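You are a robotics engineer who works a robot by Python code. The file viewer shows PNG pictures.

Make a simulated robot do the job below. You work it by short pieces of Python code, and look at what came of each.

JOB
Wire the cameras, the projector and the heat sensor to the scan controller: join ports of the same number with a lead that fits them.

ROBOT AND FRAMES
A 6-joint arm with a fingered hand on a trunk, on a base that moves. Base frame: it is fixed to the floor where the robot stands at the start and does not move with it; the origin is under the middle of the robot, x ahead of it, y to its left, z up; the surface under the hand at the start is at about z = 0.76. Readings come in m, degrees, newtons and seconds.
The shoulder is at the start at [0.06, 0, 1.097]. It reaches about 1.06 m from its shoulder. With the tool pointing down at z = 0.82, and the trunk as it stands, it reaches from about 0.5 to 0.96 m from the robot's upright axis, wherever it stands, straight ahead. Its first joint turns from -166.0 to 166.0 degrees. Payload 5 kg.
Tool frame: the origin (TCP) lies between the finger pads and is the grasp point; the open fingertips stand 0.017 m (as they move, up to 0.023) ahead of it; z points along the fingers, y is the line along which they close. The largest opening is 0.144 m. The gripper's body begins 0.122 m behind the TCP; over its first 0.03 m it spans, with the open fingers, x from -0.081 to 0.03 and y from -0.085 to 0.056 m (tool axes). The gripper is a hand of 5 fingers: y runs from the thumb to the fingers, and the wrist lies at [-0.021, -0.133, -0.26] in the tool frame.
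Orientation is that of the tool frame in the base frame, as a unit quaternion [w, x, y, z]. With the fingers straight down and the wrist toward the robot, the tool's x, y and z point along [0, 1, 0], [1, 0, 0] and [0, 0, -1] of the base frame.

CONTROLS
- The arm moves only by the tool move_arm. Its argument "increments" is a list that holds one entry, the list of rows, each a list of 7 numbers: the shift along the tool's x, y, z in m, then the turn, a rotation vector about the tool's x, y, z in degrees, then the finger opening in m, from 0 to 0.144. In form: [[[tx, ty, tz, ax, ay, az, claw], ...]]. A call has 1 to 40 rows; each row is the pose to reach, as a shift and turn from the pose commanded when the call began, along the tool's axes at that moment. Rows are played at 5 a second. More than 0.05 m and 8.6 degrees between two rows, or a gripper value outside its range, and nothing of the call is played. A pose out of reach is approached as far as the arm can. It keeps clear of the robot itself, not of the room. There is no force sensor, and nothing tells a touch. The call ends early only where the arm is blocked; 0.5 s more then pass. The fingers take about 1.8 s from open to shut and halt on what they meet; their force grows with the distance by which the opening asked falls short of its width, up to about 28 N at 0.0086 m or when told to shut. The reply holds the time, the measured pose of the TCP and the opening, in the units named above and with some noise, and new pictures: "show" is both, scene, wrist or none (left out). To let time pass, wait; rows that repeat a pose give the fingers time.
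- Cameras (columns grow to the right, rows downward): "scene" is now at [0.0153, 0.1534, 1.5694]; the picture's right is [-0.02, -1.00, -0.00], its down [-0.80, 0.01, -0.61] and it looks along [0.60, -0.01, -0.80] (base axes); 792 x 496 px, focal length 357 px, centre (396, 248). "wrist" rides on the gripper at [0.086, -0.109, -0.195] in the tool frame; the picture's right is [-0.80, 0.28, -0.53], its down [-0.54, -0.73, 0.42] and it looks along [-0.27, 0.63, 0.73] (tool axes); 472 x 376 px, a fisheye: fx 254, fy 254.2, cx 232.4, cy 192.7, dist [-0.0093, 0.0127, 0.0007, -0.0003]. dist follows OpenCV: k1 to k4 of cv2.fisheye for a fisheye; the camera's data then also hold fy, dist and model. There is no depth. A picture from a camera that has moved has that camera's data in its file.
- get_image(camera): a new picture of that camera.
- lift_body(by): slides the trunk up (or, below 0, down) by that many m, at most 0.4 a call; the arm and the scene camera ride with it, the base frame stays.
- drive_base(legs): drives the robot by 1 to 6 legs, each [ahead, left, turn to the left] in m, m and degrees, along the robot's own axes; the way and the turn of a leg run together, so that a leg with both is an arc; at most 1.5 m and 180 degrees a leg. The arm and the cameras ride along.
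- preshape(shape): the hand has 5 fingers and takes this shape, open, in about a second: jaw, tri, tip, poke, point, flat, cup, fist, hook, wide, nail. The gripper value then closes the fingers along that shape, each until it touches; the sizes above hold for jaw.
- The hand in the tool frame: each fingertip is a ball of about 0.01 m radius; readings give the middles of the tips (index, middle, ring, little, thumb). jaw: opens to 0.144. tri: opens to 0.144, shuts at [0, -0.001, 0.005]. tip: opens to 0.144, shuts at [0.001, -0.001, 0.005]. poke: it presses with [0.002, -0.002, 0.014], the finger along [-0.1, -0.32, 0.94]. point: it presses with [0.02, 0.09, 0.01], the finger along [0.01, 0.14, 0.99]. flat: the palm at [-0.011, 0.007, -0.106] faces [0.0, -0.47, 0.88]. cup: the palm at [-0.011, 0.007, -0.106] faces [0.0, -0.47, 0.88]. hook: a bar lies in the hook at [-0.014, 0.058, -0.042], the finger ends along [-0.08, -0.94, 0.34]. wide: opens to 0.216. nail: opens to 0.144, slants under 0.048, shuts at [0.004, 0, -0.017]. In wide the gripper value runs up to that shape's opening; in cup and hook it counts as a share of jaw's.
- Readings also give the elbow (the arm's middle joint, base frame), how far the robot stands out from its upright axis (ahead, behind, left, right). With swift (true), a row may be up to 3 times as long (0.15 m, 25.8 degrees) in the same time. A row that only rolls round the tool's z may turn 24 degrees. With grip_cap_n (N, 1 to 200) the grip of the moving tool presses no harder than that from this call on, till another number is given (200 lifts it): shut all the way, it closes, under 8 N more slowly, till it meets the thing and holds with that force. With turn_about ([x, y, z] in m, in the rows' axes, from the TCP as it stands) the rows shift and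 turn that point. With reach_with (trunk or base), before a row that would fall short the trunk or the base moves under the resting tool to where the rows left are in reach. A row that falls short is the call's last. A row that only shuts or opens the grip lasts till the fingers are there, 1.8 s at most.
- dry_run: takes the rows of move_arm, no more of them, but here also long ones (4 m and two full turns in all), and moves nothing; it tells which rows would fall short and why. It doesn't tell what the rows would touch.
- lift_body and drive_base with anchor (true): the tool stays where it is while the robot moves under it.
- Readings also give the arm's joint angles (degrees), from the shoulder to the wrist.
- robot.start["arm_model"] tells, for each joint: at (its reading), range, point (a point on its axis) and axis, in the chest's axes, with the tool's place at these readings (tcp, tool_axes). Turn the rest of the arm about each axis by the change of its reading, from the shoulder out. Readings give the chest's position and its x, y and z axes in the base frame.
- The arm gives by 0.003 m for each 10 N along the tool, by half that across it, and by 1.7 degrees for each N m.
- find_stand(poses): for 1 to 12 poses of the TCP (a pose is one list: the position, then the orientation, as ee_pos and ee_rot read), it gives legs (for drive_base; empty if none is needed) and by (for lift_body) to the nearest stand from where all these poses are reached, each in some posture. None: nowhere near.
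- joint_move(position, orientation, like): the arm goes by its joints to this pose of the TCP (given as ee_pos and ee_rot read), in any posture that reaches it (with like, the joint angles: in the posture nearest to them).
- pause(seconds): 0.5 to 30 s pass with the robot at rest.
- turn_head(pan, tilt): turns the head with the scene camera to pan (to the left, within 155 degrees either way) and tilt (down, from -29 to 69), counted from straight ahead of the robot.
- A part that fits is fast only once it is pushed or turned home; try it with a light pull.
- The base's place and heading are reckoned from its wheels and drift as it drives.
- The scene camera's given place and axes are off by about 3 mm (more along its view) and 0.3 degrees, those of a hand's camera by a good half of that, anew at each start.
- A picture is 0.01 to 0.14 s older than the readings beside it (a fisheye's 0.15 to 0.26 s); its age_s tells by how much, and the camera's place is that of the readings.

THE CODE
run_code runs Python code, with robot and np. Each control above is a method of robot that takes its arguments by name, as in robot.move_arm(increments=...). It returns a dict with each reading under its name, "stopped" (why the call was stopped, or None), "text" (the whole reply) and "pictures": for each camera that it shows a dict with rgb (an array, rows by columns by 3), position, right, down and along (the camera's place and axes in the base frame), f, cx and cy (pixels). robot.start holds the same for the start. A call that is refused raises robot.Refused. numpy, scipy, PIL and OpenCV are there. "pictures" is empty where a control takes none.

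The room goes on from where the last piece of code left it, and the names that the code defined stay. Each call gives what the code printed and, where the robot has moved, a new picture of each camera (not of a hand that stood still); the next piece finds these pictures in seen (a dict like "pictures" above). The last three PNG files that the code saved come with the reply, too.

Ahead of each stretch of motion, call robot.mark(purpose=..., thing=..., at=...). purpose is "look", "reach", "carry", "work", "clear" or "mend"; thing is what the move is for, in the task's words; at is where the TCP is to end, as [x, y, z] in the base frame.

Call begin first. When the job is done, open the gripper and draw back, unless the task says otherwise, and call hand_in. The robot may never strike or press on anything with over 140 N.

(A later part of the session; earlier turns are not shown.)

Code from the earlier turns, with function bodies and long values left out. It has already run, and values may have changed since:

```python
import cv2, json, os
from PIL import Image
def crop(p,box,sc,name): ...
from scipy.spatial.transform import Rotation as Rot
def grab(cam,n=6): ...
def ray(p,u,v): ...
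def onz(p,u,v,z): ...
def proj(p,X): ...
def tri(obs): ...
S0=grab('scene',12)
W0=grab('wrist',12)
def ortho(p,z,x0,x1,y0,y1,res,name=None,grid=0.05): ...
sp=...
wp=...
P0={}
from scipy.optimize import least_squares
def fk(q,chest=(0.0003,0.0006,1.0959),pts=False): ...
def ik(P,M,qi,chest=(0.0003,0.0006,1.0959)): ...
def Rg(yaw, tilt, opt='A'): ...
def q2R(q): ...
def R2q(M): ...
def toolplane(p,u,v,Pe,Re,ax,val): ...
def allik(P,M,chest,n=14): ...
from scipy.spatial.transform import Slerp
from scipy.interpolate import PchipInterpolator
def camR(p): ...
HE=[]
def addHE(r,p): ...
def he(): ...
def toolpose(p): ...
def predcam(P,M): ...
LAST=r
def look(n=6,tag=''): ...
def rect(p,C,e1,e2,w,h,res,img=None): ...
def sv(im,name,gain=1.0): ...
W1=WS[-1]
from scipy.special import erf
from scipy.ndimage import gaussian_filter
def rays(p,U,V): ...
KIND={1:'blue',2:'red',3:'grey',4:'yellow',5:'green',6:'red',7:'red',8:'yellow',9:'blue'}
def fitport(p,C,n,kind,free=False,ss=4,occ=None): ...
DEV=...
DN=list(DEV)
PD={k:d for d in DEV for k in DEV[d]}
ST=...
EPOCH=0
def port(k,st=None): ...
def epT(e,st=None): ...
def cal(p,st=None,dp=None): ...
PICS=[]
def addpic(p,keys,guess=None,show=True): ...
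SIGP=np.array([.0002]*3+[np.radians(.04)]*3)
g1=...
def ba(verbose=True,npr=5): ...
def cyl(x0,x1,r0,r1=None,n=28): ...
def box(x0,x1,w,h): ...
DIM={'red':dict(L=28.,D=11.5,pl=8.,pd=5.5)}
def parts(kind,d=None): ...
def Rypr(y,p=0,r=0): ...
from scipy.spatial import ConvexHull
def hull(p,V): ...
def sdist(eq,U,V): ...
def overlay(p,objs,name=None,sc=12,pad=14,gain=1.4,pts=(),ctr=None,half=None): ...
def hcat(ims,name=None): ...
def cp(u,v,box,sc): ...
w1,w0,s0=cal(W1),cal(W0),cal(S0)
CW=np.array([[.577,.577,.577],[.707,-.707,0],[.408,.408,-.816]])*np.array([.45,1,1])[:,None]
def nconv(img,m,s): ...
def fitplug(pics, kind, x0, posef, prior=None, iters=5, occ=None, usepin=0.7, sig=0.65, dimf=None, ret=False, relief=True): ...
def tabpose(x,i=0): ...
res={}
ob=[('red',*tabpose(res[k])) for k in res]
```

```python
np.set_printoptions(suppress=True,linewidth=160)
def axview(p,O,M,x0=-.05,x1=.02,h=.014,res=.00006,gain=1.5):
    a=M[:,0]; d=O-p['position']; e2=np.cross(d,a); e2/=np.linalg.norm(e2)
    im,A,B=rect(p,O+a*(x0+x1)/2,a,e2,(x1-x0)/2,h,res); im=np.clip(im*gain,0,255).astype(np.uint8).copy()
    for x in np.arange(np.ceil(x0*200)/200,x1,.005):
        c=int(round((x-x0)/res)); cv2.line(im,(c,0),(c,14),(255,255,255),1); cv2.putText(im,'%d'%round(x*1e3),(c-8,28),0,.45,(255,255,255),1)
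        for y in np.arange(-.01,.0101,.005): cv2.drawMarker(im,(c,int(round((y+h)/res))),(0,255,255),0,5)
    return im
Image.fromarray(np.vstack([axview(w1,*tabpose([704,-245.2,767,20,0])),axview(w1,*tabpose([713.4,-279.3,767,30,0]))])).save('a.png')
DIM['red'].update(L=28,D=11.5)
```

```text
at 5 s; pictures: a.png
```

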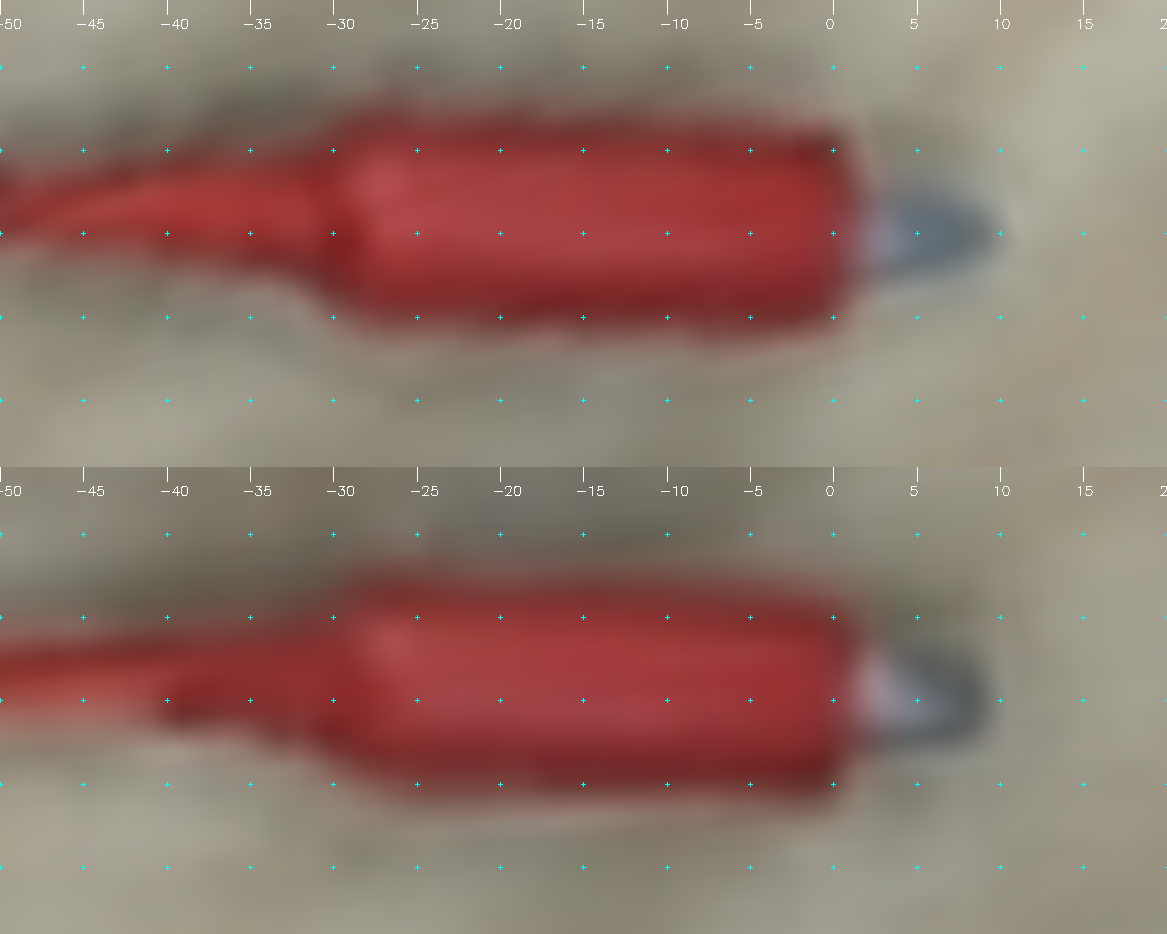

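```python
DIM['red'].update(L=30,D=12,pl=9.3,pd=5.3)
for nm,x0 in [('a',[705,-245,767,19,0]),('b',[713.5,-279,767,28,0])]:
    x,sd,rms=fitplug([w1,w0,s0],'red',x0,tabpose,prior=lambda x:[x[4]/1.],iters=6); res[nm]=x; print(nm,x.round(2),sd.round(2),rms)
tTC=np.array([0.086,-0.1088,-0.1944]); RTC=he()[1]
def wtool(p):
    P,M=toolpose(p); Re,te=epT(p.get('ep',EPOCH)); return Re@P+te,Re@M
def now():
    p=robot.get_image(camera='wrist')['pictures']['wrist']; p['ep']=EPOCH; return wtool(p)
OPEN=0.14
def plan(wps,start,step=0.03,ang=6.5,ease=True,minrows=1,op0=None):
    Ps=np.array([start[0]]+[w[0] for w in wps]); Ms=[start[1]]+[w[1] for w in wps]
    os_=[OPEN if op0 is None else op0]
    for w in wps: os_.append(w[2] if len(w)>2 and w[2] is not None else os_[-1])
    rv=[np.zeros(3)]
    d=[max(np.linalg.norm(Ps[i+1]-Ps[i])/step,np.degrees(Rot.from_matrix(Ms[i+1]@Ms[i].T).magnitude())/ang,1e-3) for i in range(len(wps))]
    s=np.r_[0,np.cumsum(d)]
    fP=PchipInterpolator(s,Ps) if len(s)>2 else (lambda t:Ps[0]+(Ps[1]-Ps[0])*t/s[-1])
    fM=Slerp(s,Rot.from_matrix(np.array(Ms)))
    n=max(int(np.ceil(s[-1]))+(2 if ease and s[-1]>2 else 0),minrows)
    while True:
        v=np.ones(n)
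        if ease and n>=4: v[0]=.45;v[-1]=.3;v[-2]=.75
        t=np.minimum(np.cumsum(v)/v.sum()*s[-1],s[-1])
        out=[(np.array(fP(u)),fM(u).as_matrix(),float(np.interp(u,s,os_))) for u in t]
        pr=[(start[0],start[1])]+out
        if all(np.linalg.norm(pr[i+1][0]-pr[i][0])<0.048 and np.degrees(Rot.from_matrix(pr[i+1][1]@pr[i][1].T).magnitude())<8.4 for i in range(n)): return out
        n+=1
def torows(path,start):
    P,M=start
    return [[*(M.T@(p-P)).round(5).tolist(),*np.degrees(Rot.from_matrix(M.T@m).as_rotvec()).round(3).tolist(),round(o,4)] for p,m,o in path]
def brief(r):
    print('t',r['t'],'stopped',r['stopped'],'pos',r['ee_pos'],'open',r['opening'],'tips',r['fingertips'][0],r['fingertips'][4],'q',r['joint angles'],'trunk',r['trunk travel left (down, up)'])
    ex=[l for l in r['text'].split('\n') if l.split(':')[0] not in r]
    if ex: print(ex)
def run(path,start,**kw):
    global LAST,OPEN
    rows=torows(path,start); assert len(rows)<=40,len(rows)
    r=robot.move_arm(increments=[rows],**kw); LAST=r; OPEN=rows[-1][6]; brief(r); return r
def go(wps,step=0.03,ang=6.5,ease=True,minrows=1,dry=False,**kw):
    st=now(); path=plan(wps,st,step,ang,ease,minrows)
    if dry: print(len(path),robot.dry_run(increments=[torows(path,st)])['text']); return
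    r=run(path,st,**kw); P,M=now(); print('err mm',((P-wps[-1][0])*1e3).round(2),'deg',np.degrees(Rot.from_matrix(M@wps[-1][1].T).as_rotvec()).round(2)); return r
def mark(purpose,thing,at): robot.mark(purpose=purpose,thing=thing,at=np.round(at,3).tolist())
O,Mp=tabpose(res['a']); G=O-Mp[:,0]*0.017; Mg=Rg(res['a'][3],30)
tipc=np.array([0.003,0,-0.012])
Pp=G+[0,0,0.035]-Mg@tipc; print(G,Pp)
go([(Pp+[-.015,-.003,.025],Mg,0.04),(Pp,Mg,0.024)],dry=True)
mark('reach','red lead plug for controller port 7',Pp)
go([(Pp+[-.015,-.003,.025],Mg,0.035),(Pp,Mg,0.024)],minrows=9)
W2=look(6,'pre1'); addHE(LAST,W2); print(HE[-1][0]); print(LAST['fingertips'])
crop(W2,(150,180,310,310),8,'a.png')
```

```text
a [ 703.58 -245.53  766.21   17.72   -1.33] [0.18 0.13 0.4  0.49 1.14] 0.5265538752595035
b [ 713.12 -279.05  767.07   27.53   -1.45] [0.22 0.19 0.46 0.74 1.29] 0.5161418907930633
[ 0.68738607 -0.25069817  0.76660193] [ 0.69062665 -0.24966293  0.78970962]
7 every row is in reach
fingertips at the last pose, as now bent (base frame): [[0.716, -0.322, 0.785], [0.646, -0.259, 0.841], [0.62, -0.261, 0.841], [0.602, -0.265, 0.841], [0.666, -0.171, 0.787]]
t 7.0 stopped None pos [0.6899, -0.2491, 0.7898] open 0.0276 tips [0.0044, 0.0227, -0.0155] [0.0033, -0.0248, -0.0187] q [20.3, 38.4, 0.0, 113.6, 46.5, -24.6, 25.0] trunk [-0.506, 0.084]
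err mm [-0.66  0.35  0.82] deg [-0.1   0.19 -0.46]
[ 0.08621362 -0.10848043 -0.19514904]
[[0.0044, 0.0227, -0.0155], [-0.0131, -0.0041, -0.0673], [-0.0348, -0.01, -0.0794], [-0.0506, -0.0127, -0.0883], [0.0033, -0.0248, -0.0187]]
at 7 s; pictures: scene, wrist, a.png
```

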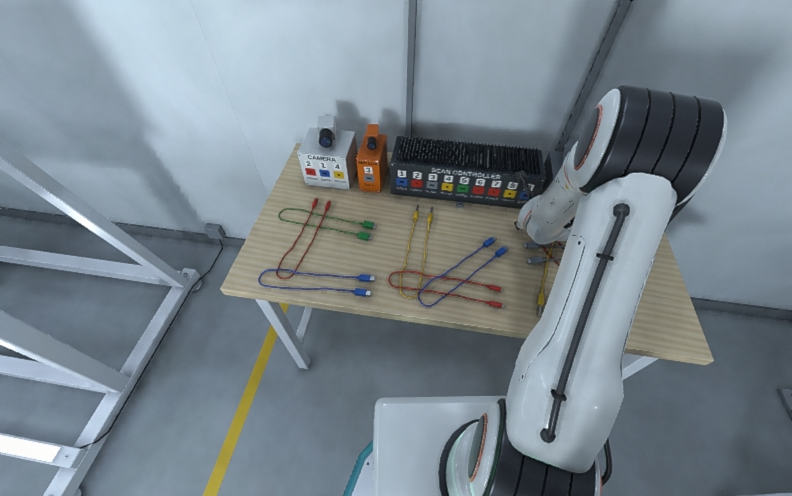

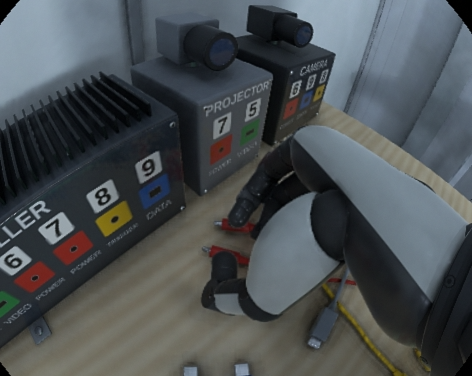

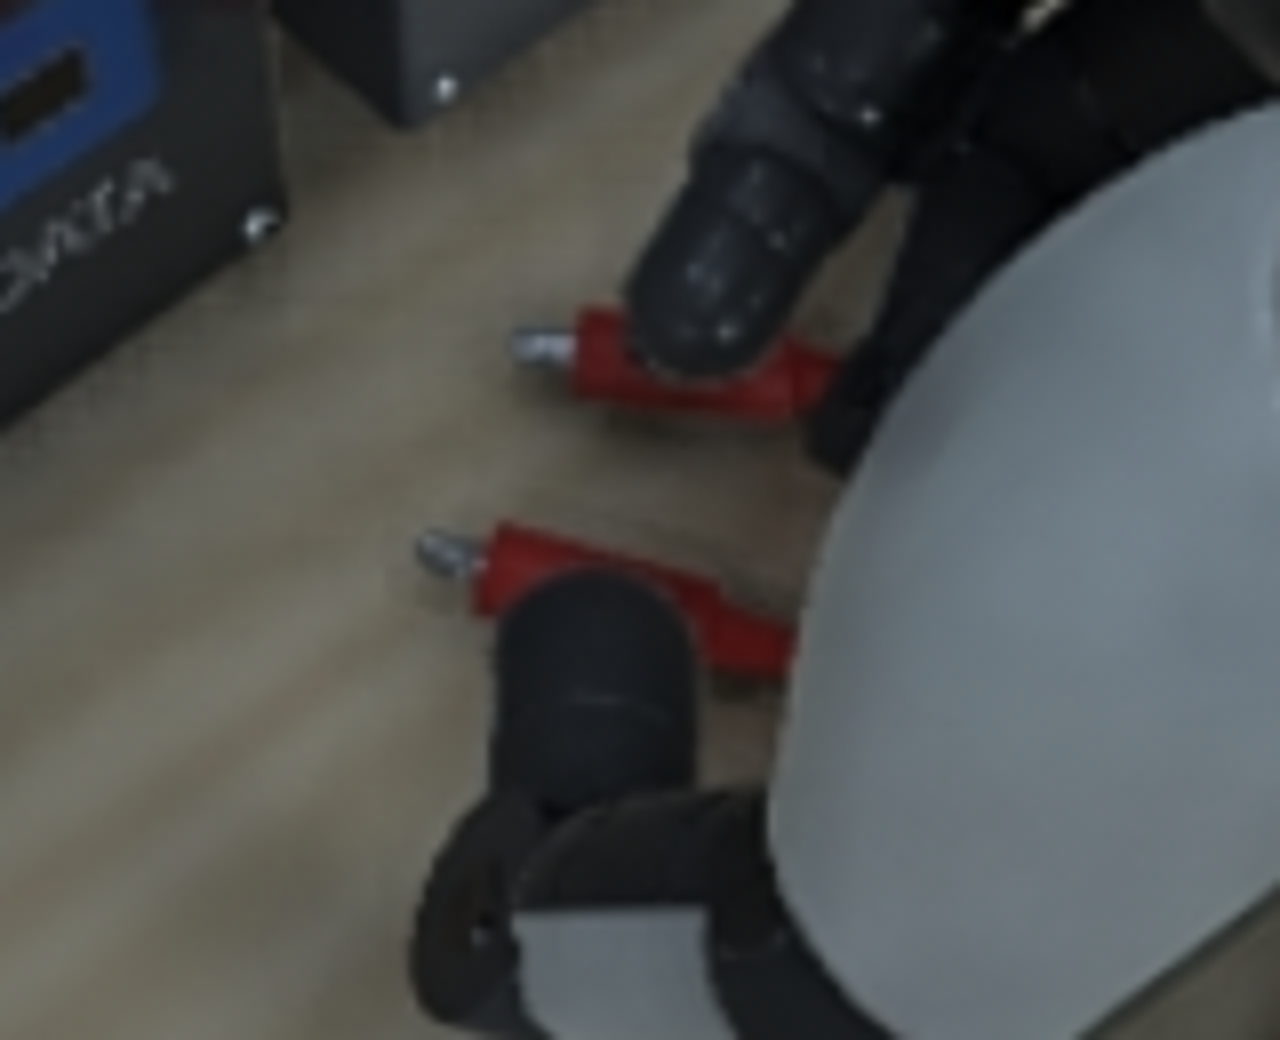

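```python
def visports(p,keys=None,maxd=0.5):
    p.setdefault('ep',EPOCH); pc=cal(p); out=[]
    for k in (keys or PD):
        C,n=port(k); u,v=proj(pc,C); d=C-pc['position']
        if 15<u<457 and 15<v<361 and np.hypot(u-232,v-192)<262 and np.linalg.norm(d)<maxd and d@n/np.linalg.norm(d)>.15: out.append(k)
    return out
print(visports(W2)); addpic(W2,['c6','c7','c8','c9','d7','d5','d6','d9']); ba()
def darkmask(p,th=48,dil=2):
    g=p['rgb'].astype(int); m=(g.max(-1)<th+12)&((g.max(-1)-g.min(-1))<16)
    m=cv2.morphologyEx(m.astype(np.uint8),cv2.MORPH_OPEN,np.ones((3,3),np.uint8))
    return cv2.dilate(m,cv2.getStructuringElement(cv2.MORPH_ELLIPSE,(2*dil+1,2*dil+1)))>0
w1,w0,s0,w2=cal(W1),cal(W0),cal(S0),cal(W2); s0['wt']=.5; w0['wt']=.7
for nm in 'ab':
    x,sd,rms=fitplug([w2,w1,w0,s0],'red',res[nm],tabpose,prior=lambda x:[x[4]/1.],iters=6,occ=[darkmask(w2),None,None,None]); res[nm]=x; print(nm,x.round(2),sd.round(2),rms)
ob=[('red',*tabpose(res[k])) for k in res]
def tipsw(p): 
    P,M=wtool(p); return [P+M@p['tips'][i] for i in(0,4)]
im=overlay(w2,ob,sc=10,pad=22,pts=tipsw(W2),gain=1.8); u0,v0,sc=overlay.o
for T in tipsw(W2):
    c=(proj(w2,T)-[u0,v0]+.5)*sc; cv2.circle(im,tuple(c.astype(int).tolist()),int(254*.01/np.linalg.norm(T-w2['position'])*sc),(0,255,0),1)
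Image.fromarray(im).save('a.png'); print(tipsw(W2))
crop(grab('scene',6),(490,180,590,260),10,'b.png')
```

```text
['c6', 'c7', 'c8', 'c9', 'd7', 'd5', 'd6', 'd9', 'd8']
c7 [1.24 1.16 0.68] rms 5.1 | c8 [1.46 1.2  0.61] rms 6.9 | c9 [1.53 1.44 0.62] rms 4.3 | d7 [2.88 2.04 0.83] rms 3.2 | d5 [1.16 2.15 0.57] rms 2.3 | d6 [1.45 2.52 0.62] rms 2.7 | d9 [2.69 2.44 0.46] rms 5.9 | 
w [ 2.61  0.77 -0.99] [-0.25  0.08  0.08] sd [0.97 0.77 1.39] [0.07 0.09 0.11]
s [3.36 0.73 3.63] [-0.27  0.05  0.07] z 0.8209 +- 0.0014 ctl [ 0.7978 -0.0602] -10.12 ep {0: [0.0, 0.0, 0.0]}
  s0 18 rms px 0.14 max 0.40 [0.01 0.   0.01] [-0.003  0.001  0.001]
  start 15 rms px 0.16 max 0.42 [ 0.04 -0.05 -0.1 ] [ 0.051  0.001 -0.103]
  v1 9 rms px 0.27 max 0.57 [-0.22  0.05 -0.25] [-0.007 -0.021  0.041]
  pre1 7 rms px 0.27 max 0.64 [0.21 0.02 0.38] [-0.054  0.023  0.039]
a [ 703.59 -246.24  766.45   17.09   -2.11] [0.11 0.12 0.28 0.46 1.01] 0.5260030554621788
b [ 713.08 -280.01  766.47   25.31   -6.11] [0.17 0.18 0.32 0.8  1.46] 0.5723410891743473
[array([ 0.6929922 , -0.27213439,  0.80617866]), array([ 0.67646886, -0.22752688,  0.80838086])]
at 7 s; pictures: a.png, b.png
```

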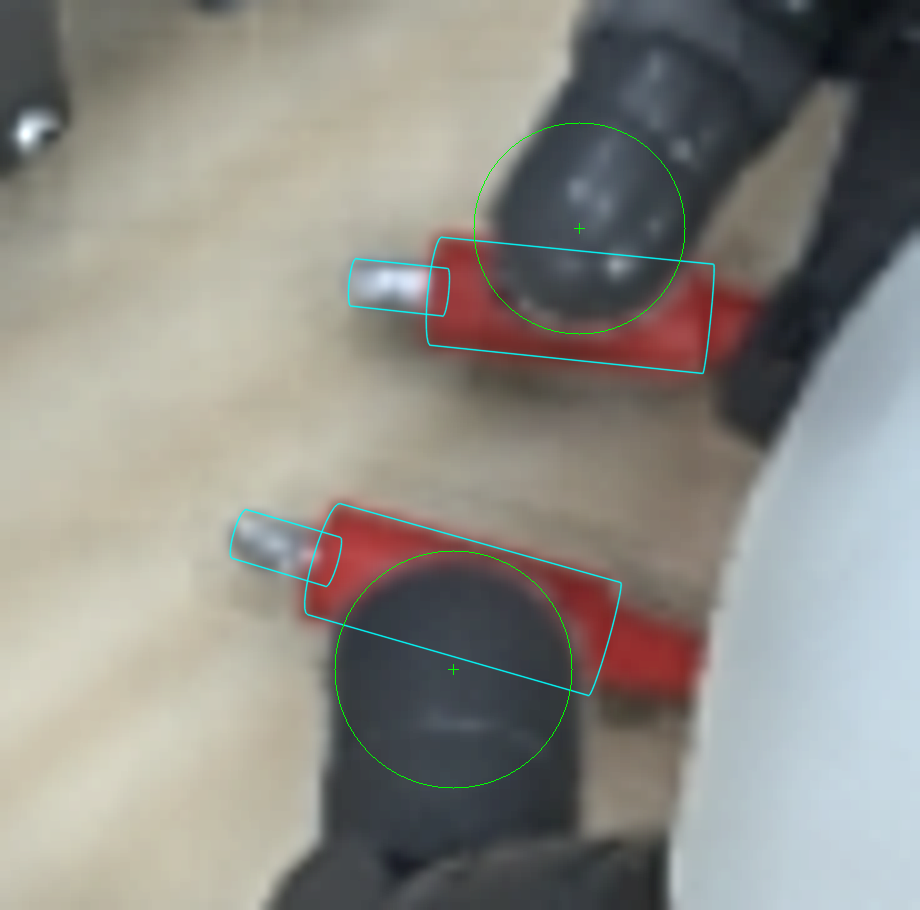

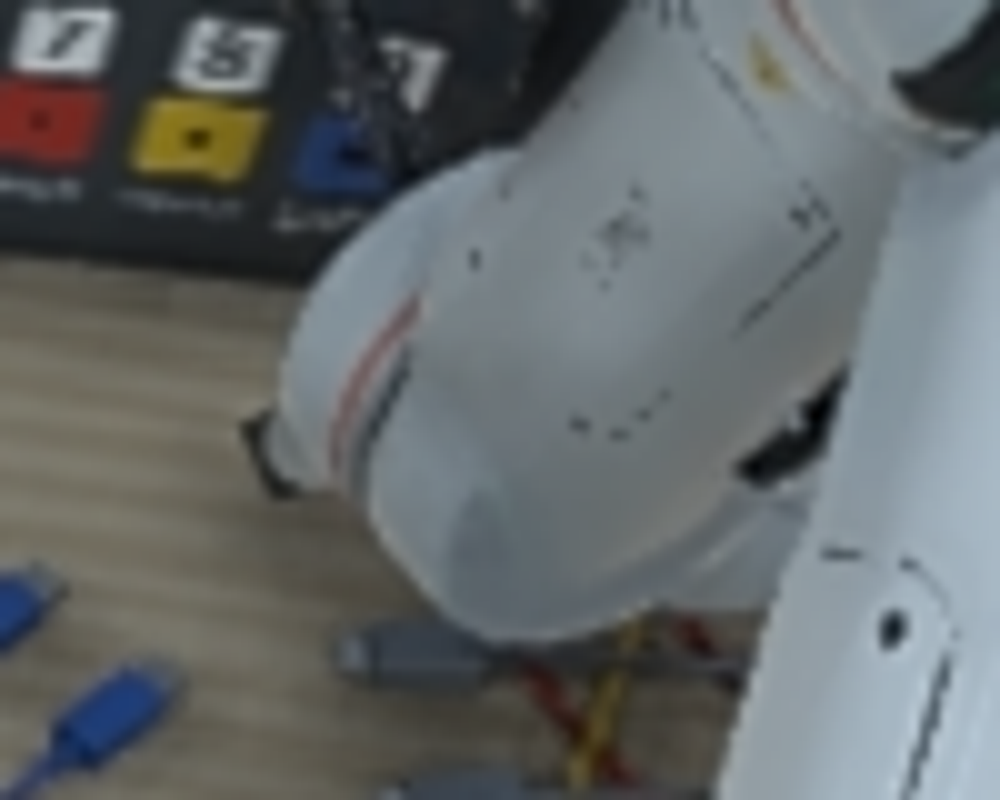

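```python
ZT=0.7604
O,Mp=tabpose(res['a']); G=O-Mp[:,0]*0.017; Mg=Rg(res['a'][3],30)
tipc=np.array([0.0039,-0.001,-0.017])
Pg=np.array([G[0],G[1],ZT+0.0092])-Mg@tipc
mark('reach','red lead plug for controller port 7',Pg)
go([(Pg,Mg,0.024)],step=0.012,minrows=5)
W3=look(4,'down1')
crop(W3,(170,190,290,300),8,'a.png')
st=now(); run([(st[0],st[1],0.0)],st,grip_cap_n=5)
W4=look(4,'shut1'); print(LAST['fingertips'],now()[0]-Pg)
crop(W4,(170,190,290,300),8,'b.png')
```

```text
t 8.7 stopped None pos [0.6923, -0.2536, 0.7607] open 0.0243 tips [0.0037, 0.02, -0.0185] [0.0023, -0.0239, -0.0176] q [20.3, 43.2, 0.0, 112.0, 42.4, -29.4, 31.6] trunk [-0.506, 0.084]
err mm [-0.4  -3.2   8.37] deg [-1.33 -0.67  0.12]
t 10.2 stopped None pos [0.6918, -0.2547, 0.7604] open 0.0095 tips [0.005, 0.0126, -0.0185] [0.0031, -0.0161, -0.0181] q [20.4, 43.3, 0.0, 112.0, 42.4, -29.3, 31.6] trunk [-0.506, 0.084]
[[0.005, 0.0126, -0.0185], [-0.0129, -0.0052, -0.0737], [-0.035, -0.0098, -0.084], [-0.0506, -0.0109, -0.092], [0.0031, -0.0161, -0.0181]] [-0.00132324 -0.00431932  0.00857824]
at 11 s; pictures: scene, wrist, a.png, b.png
```

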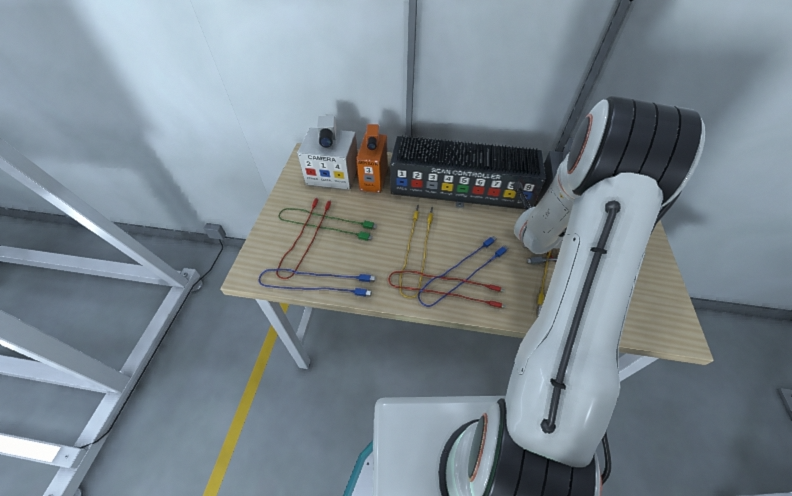

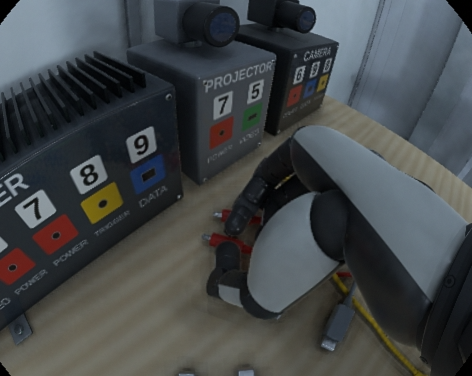

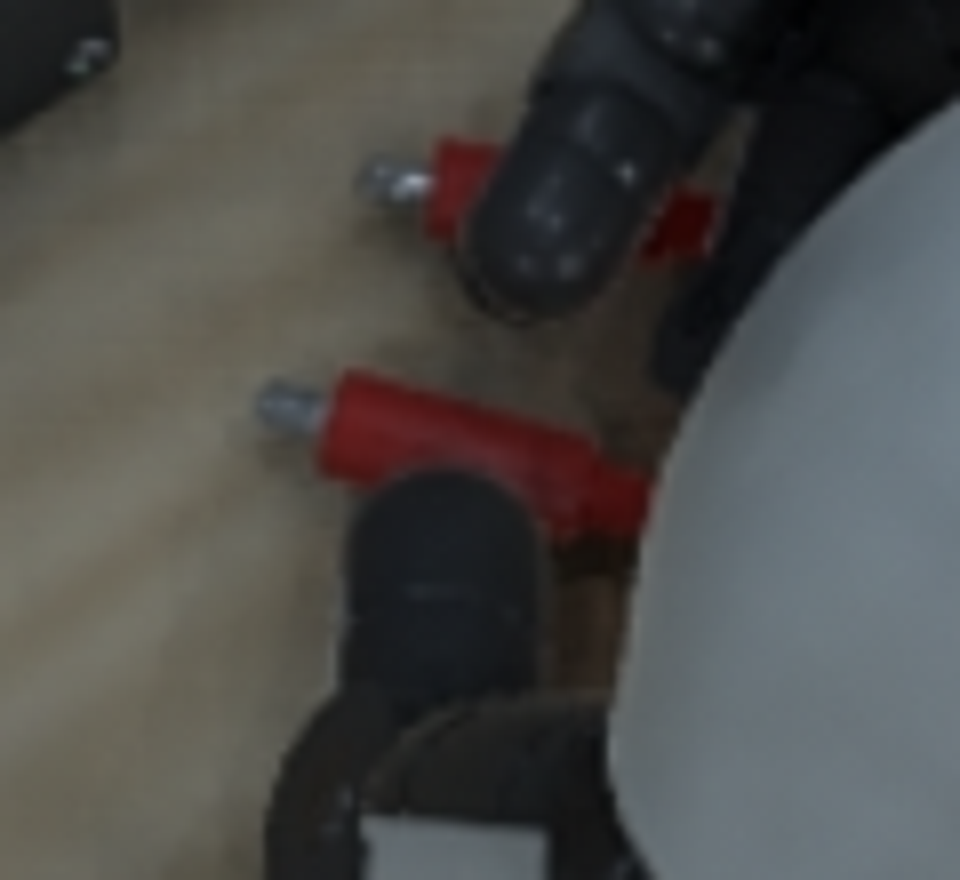

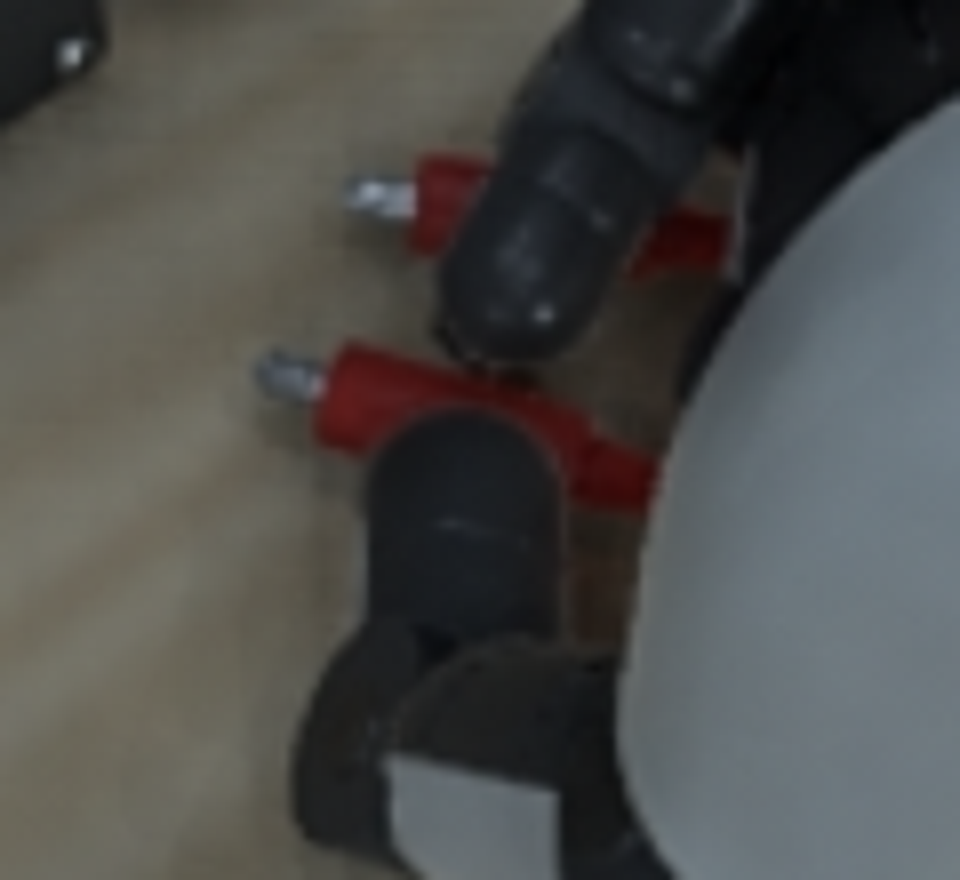

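```python
SIGP=np.array([.0004]*3+[np.radians(.1)]*3)
addpic(W3,['c7','c8','c9','d7','d5','d6','d9']); addpic(W4,['c7','c8','c9','d7','d5','d6','d9']); ba()
def cald(p): return cal(p,dp=p.get('dp'))
w1,w2,w3,w4=[cald(p) for p in (W1,W2,W3,W4)]
x,sd,rms=fitplug([w3,w2,w1],'red',res['a'],tabpose,prior=lambda x:[x[4]/1.],iters=6,occ=[darkmask(w3),darkmask(w2),None]); print(x.round(2),sd.round(2),rms)
print(tipsw(W3),tipsw(W4))
P,M=wtool(W4)
for nm,uv in [('thumb IP',cp(470,730,(170,190),8)),('idx dip',cp(610,120,(170,190),8))]:
    print(nm,[toolplane(w4,*uv,P,M,2,z).round(3) for z in(-.01,-.02,-.03,-.04)])
qn=np.array(LAST['joint angles']); Pq,Mq=fk(qn); qt,_=ik(Pq+(Pg-P),Mg@M.T@Mq,qn); print(qn-qt)
im=np.clip(255*(W4['rgb']/255.)**.5,0,255).astype(np.uint8); crop({'rgb':im},(180,110,400,340),5,'a.png')
```

```text
c7 [-0.74 -2.02  0.64] rms 6.0 | c8 [-1.04 -2.33  0.6 ] rms 8.0 | c9 [-1.62 -2.31  0.53] rms 5.8 | d7 [-1.53 -2.56  0.88] rms 3.6 | d5 [-4.06 -2.59  0.56] rms 2.7 | d6 [-5.28 -2.59  0.57] rms 3.8 | d9 [-4.68 -2.93  0.51] rms 6.3 | 
c7 [-0.71 -1.06  0.62] rms 6.1 | c8 [-1.04 -1.39  0.59] rms 8.0 | c9 [-1.64 -1.26  0.52] rms 5.7 | d7 [-1.5  -1.43  0.87] rms 3.5 | d5 [-3.94 -1.45  0.56] rms 2.7 | d6 [-4.85 -1.27  0.59] rms 3.5 | d9 [-3.86 -1.53  0.5 ] rms 6.5 | 
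w [ 1.32  1.06 -1.1 ] [-0.25  0.1   0.01] sd [1.06 0.81 1.4 ] [0.09 0.1  0.13]
s [2.99 0.72 3.74] [-0.28  0.04  0.05] z 0.8205 +- 0.0014 ctl [ 0.7975 -0.0595] -10.09 ep {0: [0.0, 0.0, 0.0]}
  start 15 rms px 0.16 max 0.40 [ 0.12 -0.09 -0.22] [ 0.1    0.035 -0.073]
  v1 9 rms px 0.26 max 0.62 [-0.17  0.35 -0.39] [-0.034  0.103  0.057]
  pre1 7 rms px 0.26 max 0.52 [0.81 0.06 0.55] [-0.147  0.093  0.039]
  down1 7 rms px 0.29 max 0.60 [-0.2  -0.29 -0.25] [ 0.051 -0.124 -0.007]
  shut1 7 rms px 0.29 max 0.65 [-0.32  0.05  0.28] [-0.037 -0.086 -0.015]
[ 702.97 -244.96  767.25   17.69   -0.97] [0.12 0.14 0.32 0.4  0.8 ] 0.5153380802757878
[array([ 0.69207231, -0.27435102,  0.77965207]), array([ 0.67838006, -0.2326892 ,  0.77704534])] [array([ 0.68999052, -0.26807857,  0.78030357]), array([ 0.68018504, -0.24111047,  0.77829499])]
thumb IP [array([-0.009, -0.036, -0.01 ]), array([-0.004, -0.04 , -0.02 ]), array([ 0.001, -0.044, -0.03 ]), array([ 0.006, -0.048, -0.04 ])]
idx dip [array([-0.001,  0.045, -0.01 ]), array([ 0.003,  0.036, -0.02 ]), array([ 0.008,  0.028, -0.03 ]), array([ 0.013,  0.02 , -0.04 ])]
[ 0.13491504 -0.94164262  0.          0.95250458 -0.12126067 -1.57893852  0.41693251]
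at 11 s; pictures: a.png
```

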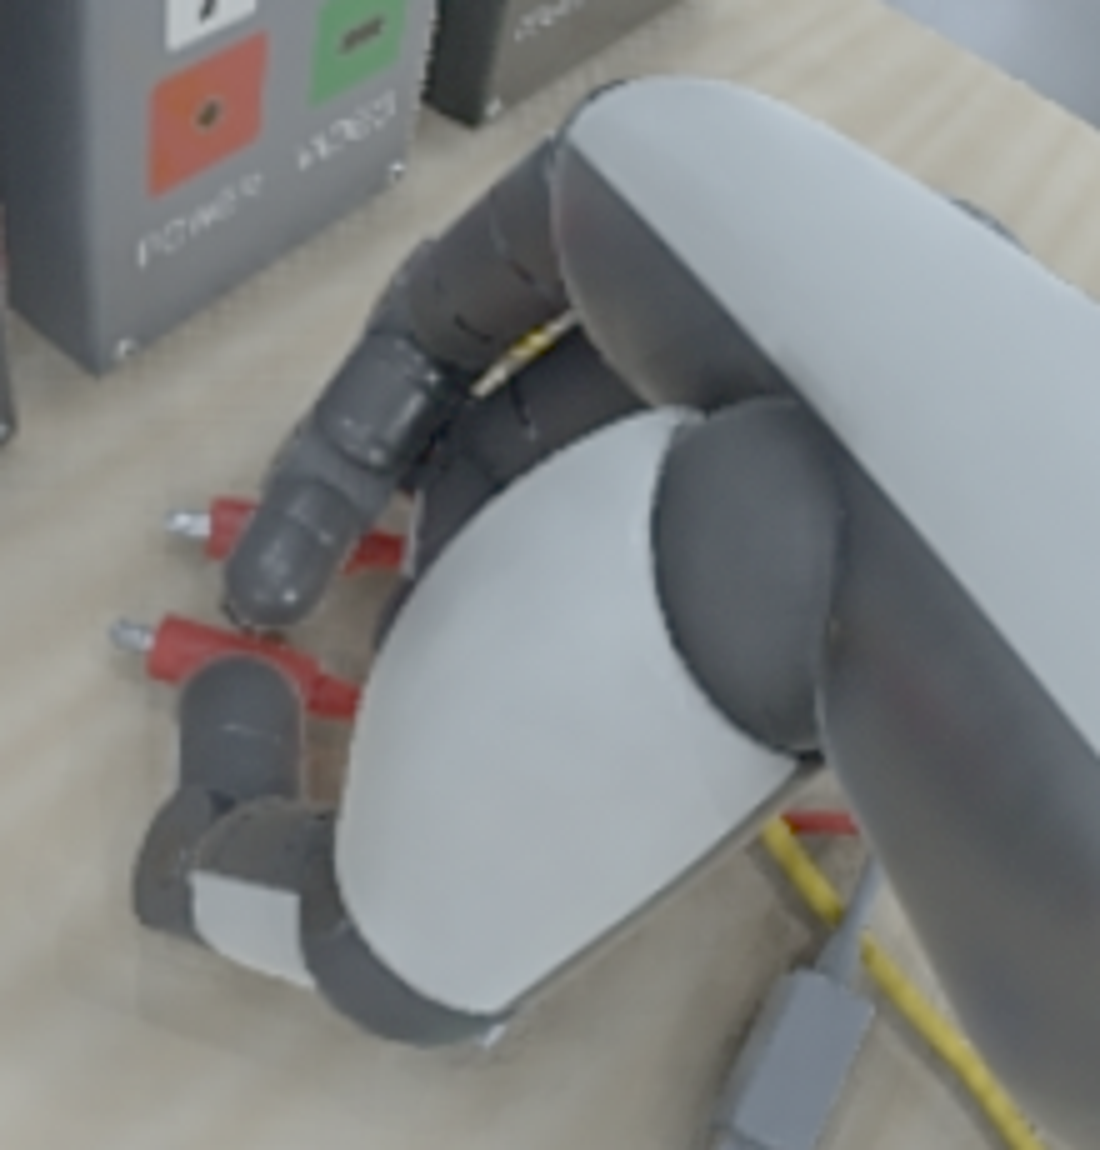

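```python
x4,sd,rms=fitplug([w4],'red',[704,-249,767,17,0],tabpose,prior=lambda x:[x[4]/1.,(x[2]-767.2)/.1],iters=6,occ=[darkmask(w4)]); print(x4.round(2),sd.round(2),rms)
P,M=wtool(W4); O,Mp=tabpose(x4); print('if on table, in tool:',(M.T@(O-Mp[:,0]*.017-P)).round(4))
st=now(); run([(st[0],st[1],0.0)]*3,st,grip_cap_n=15)
W5=look(4,'shut15'); print(LAST['fingertips'])
crop(W5,(170,190,290,300),8,'b.png')
```

```text
[ 704.25 -248.81  767.21   14.46   -1.  ] [0.11 0.09 0.1  0.87 1.02] 0.4770356787355843
if on table, in tool: [ 0.0007 -0.0027 -0.0066]
t 11.5 stopped None pos [0.6922, -0.2548, 0.7605] open 0.0084 tips [0.005, 0.0126, -0.0185] [0.0031, -0.0157, -0.017] q [20.4, 43.3, 0.0, 111.9, 42.4, -29.2, 31.6] trunk [-0.506, 0.084]
[[0.005, 0.0126, -0.0185], [-0.0121, -0.0031, -0.0832], [-0.0347, -0.0062, -0.0922], [-0.0531, -0.0077, -0.1002], [0.0031, -0.0157, -0.017]]
at 12 s; pictures: scene, wrist, b.png
```

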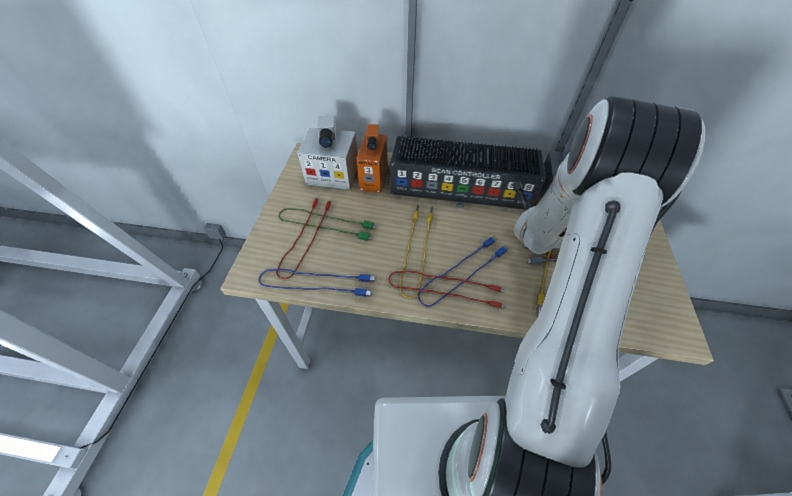

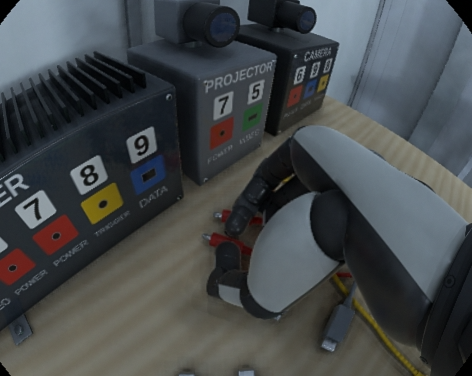

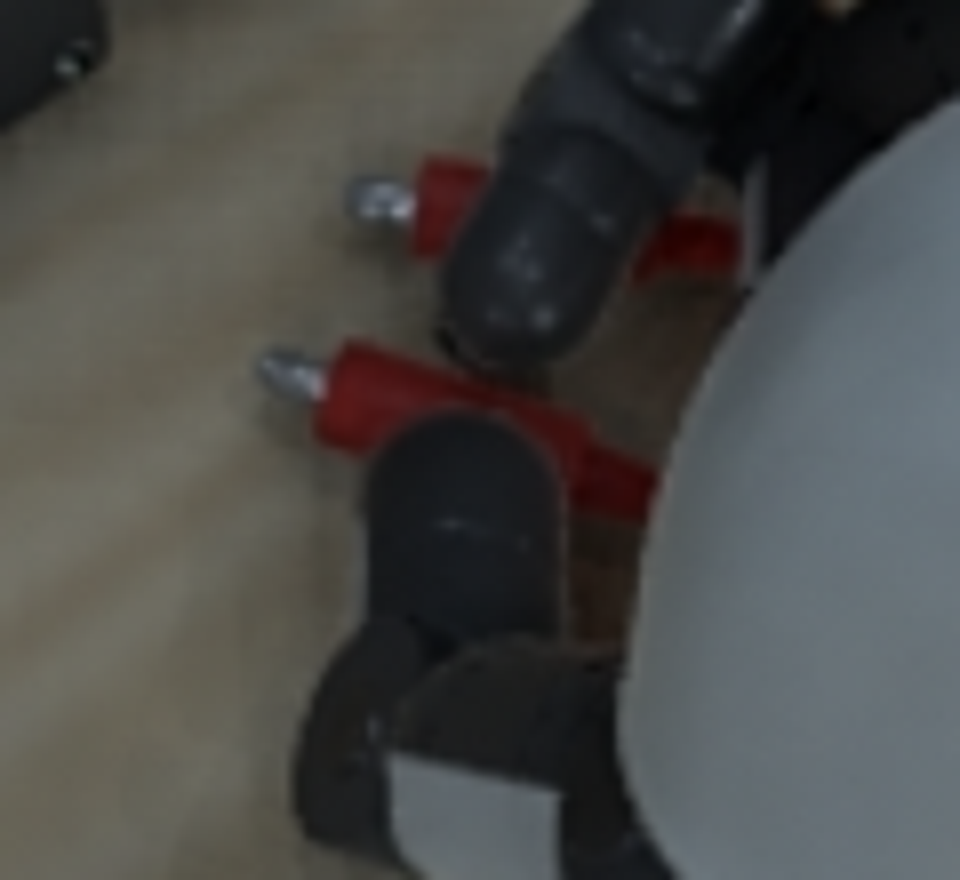

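```python
st=now(); run([(st[0],st[1],0.013)]*3,st,grip_cap_n=5)
W6=look(4,'ease'); print(LAST['fingertips'],now()[0]-Pg)
crop(W6,(170,190,290,300),8,'b.png')
```

```text
t 13.0 stopped None pos [0.6923, -0.2543, 0.76] open 0.0128 tips [0.0055, 0.0133, -0.0187] [0.0027, -0.018, -0.017] q [20.4, 43.3, 0.0, 111.9, 42.3, -29.2, 31.6] trunk [-0.506, 0.084]
[[0.0055, 0.0133, -0.0187], [-0.0121, -0.0031, -0.0832], [-0.0347, -0.0062, -0.0922], [-0.0531, -0.0077, -0.1002], [0.0027, -0.018, -0.017]] [ 0.00041215 -0.00370868  0.00893912]
at 15 s; pictures: scene, wrist, b.png
```

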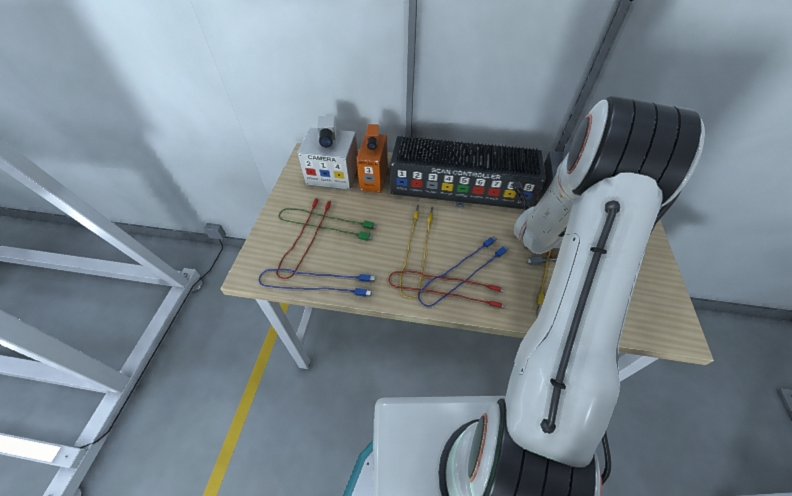

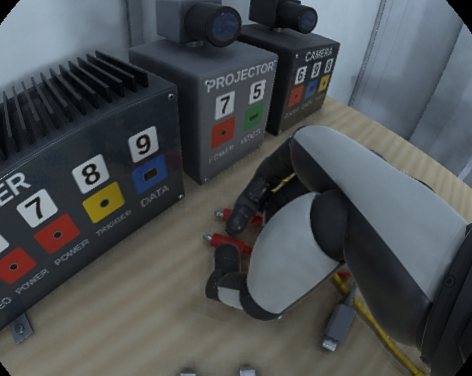

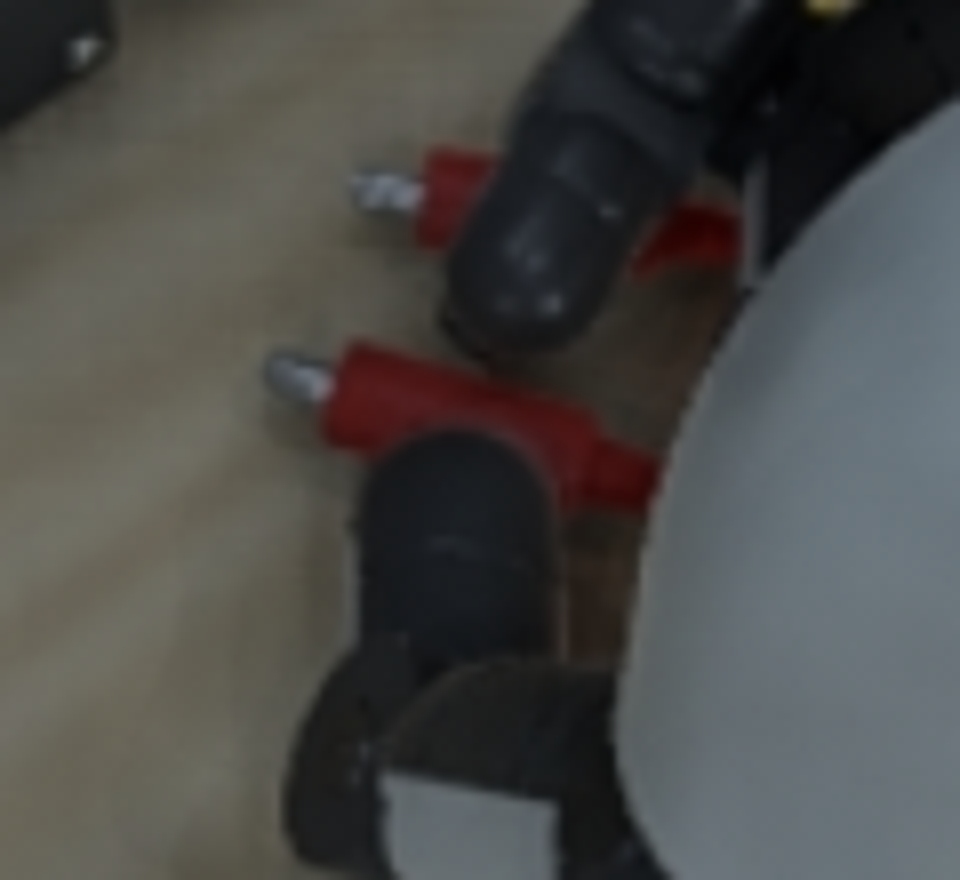

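```python
Pu=Pg+np.array([-0.008,0,0.04])
mark('mend','red lead plug for controller port 7',Pu)
go([(Pg+[0,0,0.015],Mg,0.02),(Pu,Mg,0.03)],step=0.015,grip_cap_n=200)
r=robot.preshape(shape='tip'); LAST=r; OPEN=0.14; brief(r)
Pp=G+[0,0,0.03]-Mg@np.array([0.001,-0.001,0.005])
mark('reach','red lead plug for controller port 7',Pp)
go([(Pp,Mg,0.022)],minrows=3,ease=False)
W7=look(6,'pre2'); print(LAST['fingertips'])
crop(W7,(150,170,310,310),7,'b.png')
```

```text
t 16.3 stopped None pos [0.686, -0.2491, 0.7834] open 0.0301 tips [0.0035, 0.0261, -0.0156] [0.0028, -0.0259, -0.0175] q [20.8, 38.8, 0.0, 113.8, 44.1, -23.8, 27.1] trunk [-0.506, 0.084]
err mm [-0.49  1.4  -9.07] deg [1.11 0.49 0.05]
t 17.2 stopped None pos [0.6861, -0.249, 0.7831] open 0.1388 tips [-0.0003, 0.0815, 0.0039] [0.0012, -0.081, 0.0052] q [20.8, 38.8, 0.0, 113.8, 44.1, -23.8, 27.1] trunk [-0.506, 0.084]
t 19.1 stopped None pos [0.6852, -0.2525, 0.7995] open 0.0783 tips [-0.0006, 0.0493, 0.0061] [0.0004, -0.0469, 0.0038] q [20.9, 36.7, 0.0, 114.6, 47.0, -23.7, 24.1] trunk [-0.506, 0.084]
err mm [ 1.37 -0.23 -1.32] deg [ 0.39  0.12 -0.34]
[[-0.0006, 0.0493, 0.0061], [-0.0129, -0.0053, -0.0667], [-0.0346, -0.0103, -0.0787], [-0.0518, -0.0124, -0.0884], [0.0004, -0.0469, 0.0038]]
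at 20 s; pictures: scene, wrist, b.png
```

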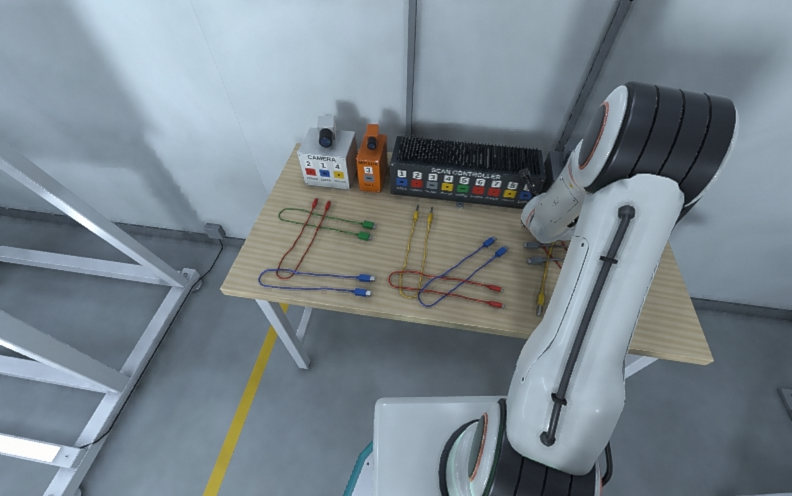

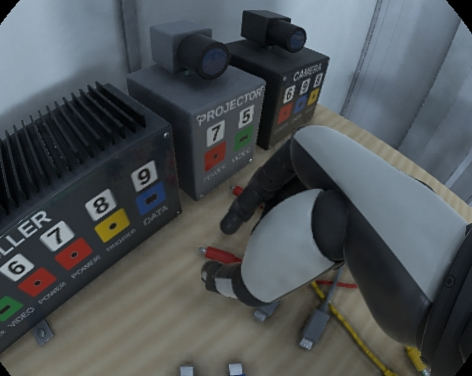

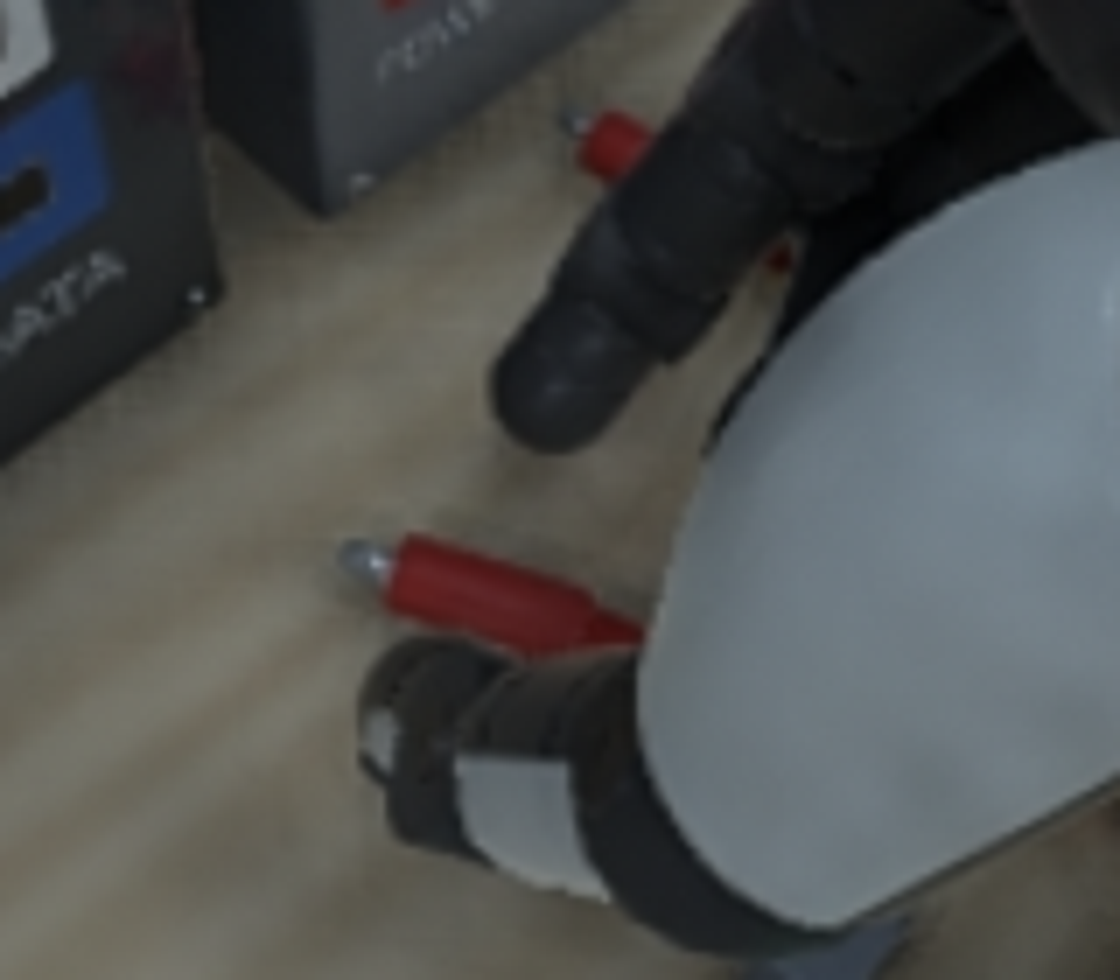

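```python
CMD=[Pp.copy(),Mg.copy()]   # commanded pose in the reported frame
def rep(P,M):
    Re,te=epT(EPOCH); return Re.T@(P-te),Re.T@M
def cmdw():
    Re,te=epT(EPOCH); return Re@CMD[0]+te,Re@CMD[1]
def go(wps,step=0.03,ang=6.5,ease=True,minrows=1,dry=False,hold=0,**kw):
    st=cmdw(); path=plan(wps,st,step,ang,ease,minrows); path+=[path[-1]]*hold
    if dry: print(len(path),robot.dry_run(increments=[torows(path,st)])['text']); return
    return runp(path,**kw)
def runp(path,**kw):
    st=cmdw(); r=run(path,st,**kw); CMD[:]=rep(path[-1][0],path[-1][1])
    P,M=np.array(r['ee_pos']),q2R(r['ee_rot'])
    print('  meas-cmd mm',((P-CMD[0])*1e3).round(1),'deg',np.degrees(Rot.from_matrix(M@CMD[1].T).as_rotvec()).round(2)); return r
def grip(o,n=1,**kw):
    st=cmdw(); return runp([(st[0],st[1],o)]*n,**kw)
addpic(W7,['c6','c7','c8','c9','d7','d5','d6','d9']); ba()
w7=cald(W7)
x,sd,rms=fitplug([w7],'red',[704,-249,767,17,0],tabpose,prior=lambda x:[x[4]/1.,(x[2]-767.0)/.1],iters=7,occ=[darkmask(w7)]); print(x.round(2),sd.round(2),rms)
overlay(w7,[('red',*tabpose(x))],'a.png',sc=12); res['a']=x
```

```text
c7 [-1.01  1.72  0.67] rms 5.2 | c8 [-0.36  1.49  0.61] rms 7.1 | c9 [0.11 1.46 0.63] rms 4.1 | d7 [1.99 1.46 0.82] rms 3.6 | d5 [0.64 1.43 0.62] rms 2.5 | d6 [2.05 1.37 0.68] rms 3.1 | d9 [4.34 0.93 0.54] rms 5.9 | 
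w [ 1.34  1.04 -0.97] [-0.25  0.13  0.01] sd [1.06 0.8  1.39] [0.09 0.1  0.13]
s [3.06 0.66 4.14] [-0.27  0.05  0.07] z 0.8203 +- 0.0014 ctl [ 0.7978 -0.0599] -10.11 ep {0: [0.0, 0.0, 0.0]}
  v1 9 rms px 0.26 max 0.64 [-0.25  0.28 -0.19] [-0.022  0.082  0.076]
  pre1 7 rms px 0.26 max 0.53 [ 0.72 -0.05  0.79] [-0.136  0.072  0.056]
  down1 7 rms px 0.28 max 0.61 [-0.25 -0.43 -0.03] [ 0.054 -0.148  0.006]
  shut1 7 rms px 0.29 max 0.68 [-0.38 -0.07  0.51] [-0.031 -0.108 -0.001]
  pre2 7 rms px 0.31 max 0.60 [ 0.26  0.44 -1.17] [-0.021  0.087 -0.073]
[ 704.92 -248.91  767.01   16.11   -0.37] [0.11 0.08 0.1  0.53 0.93] 0.48961319026858535
at 20 s; pictures: a.png
```

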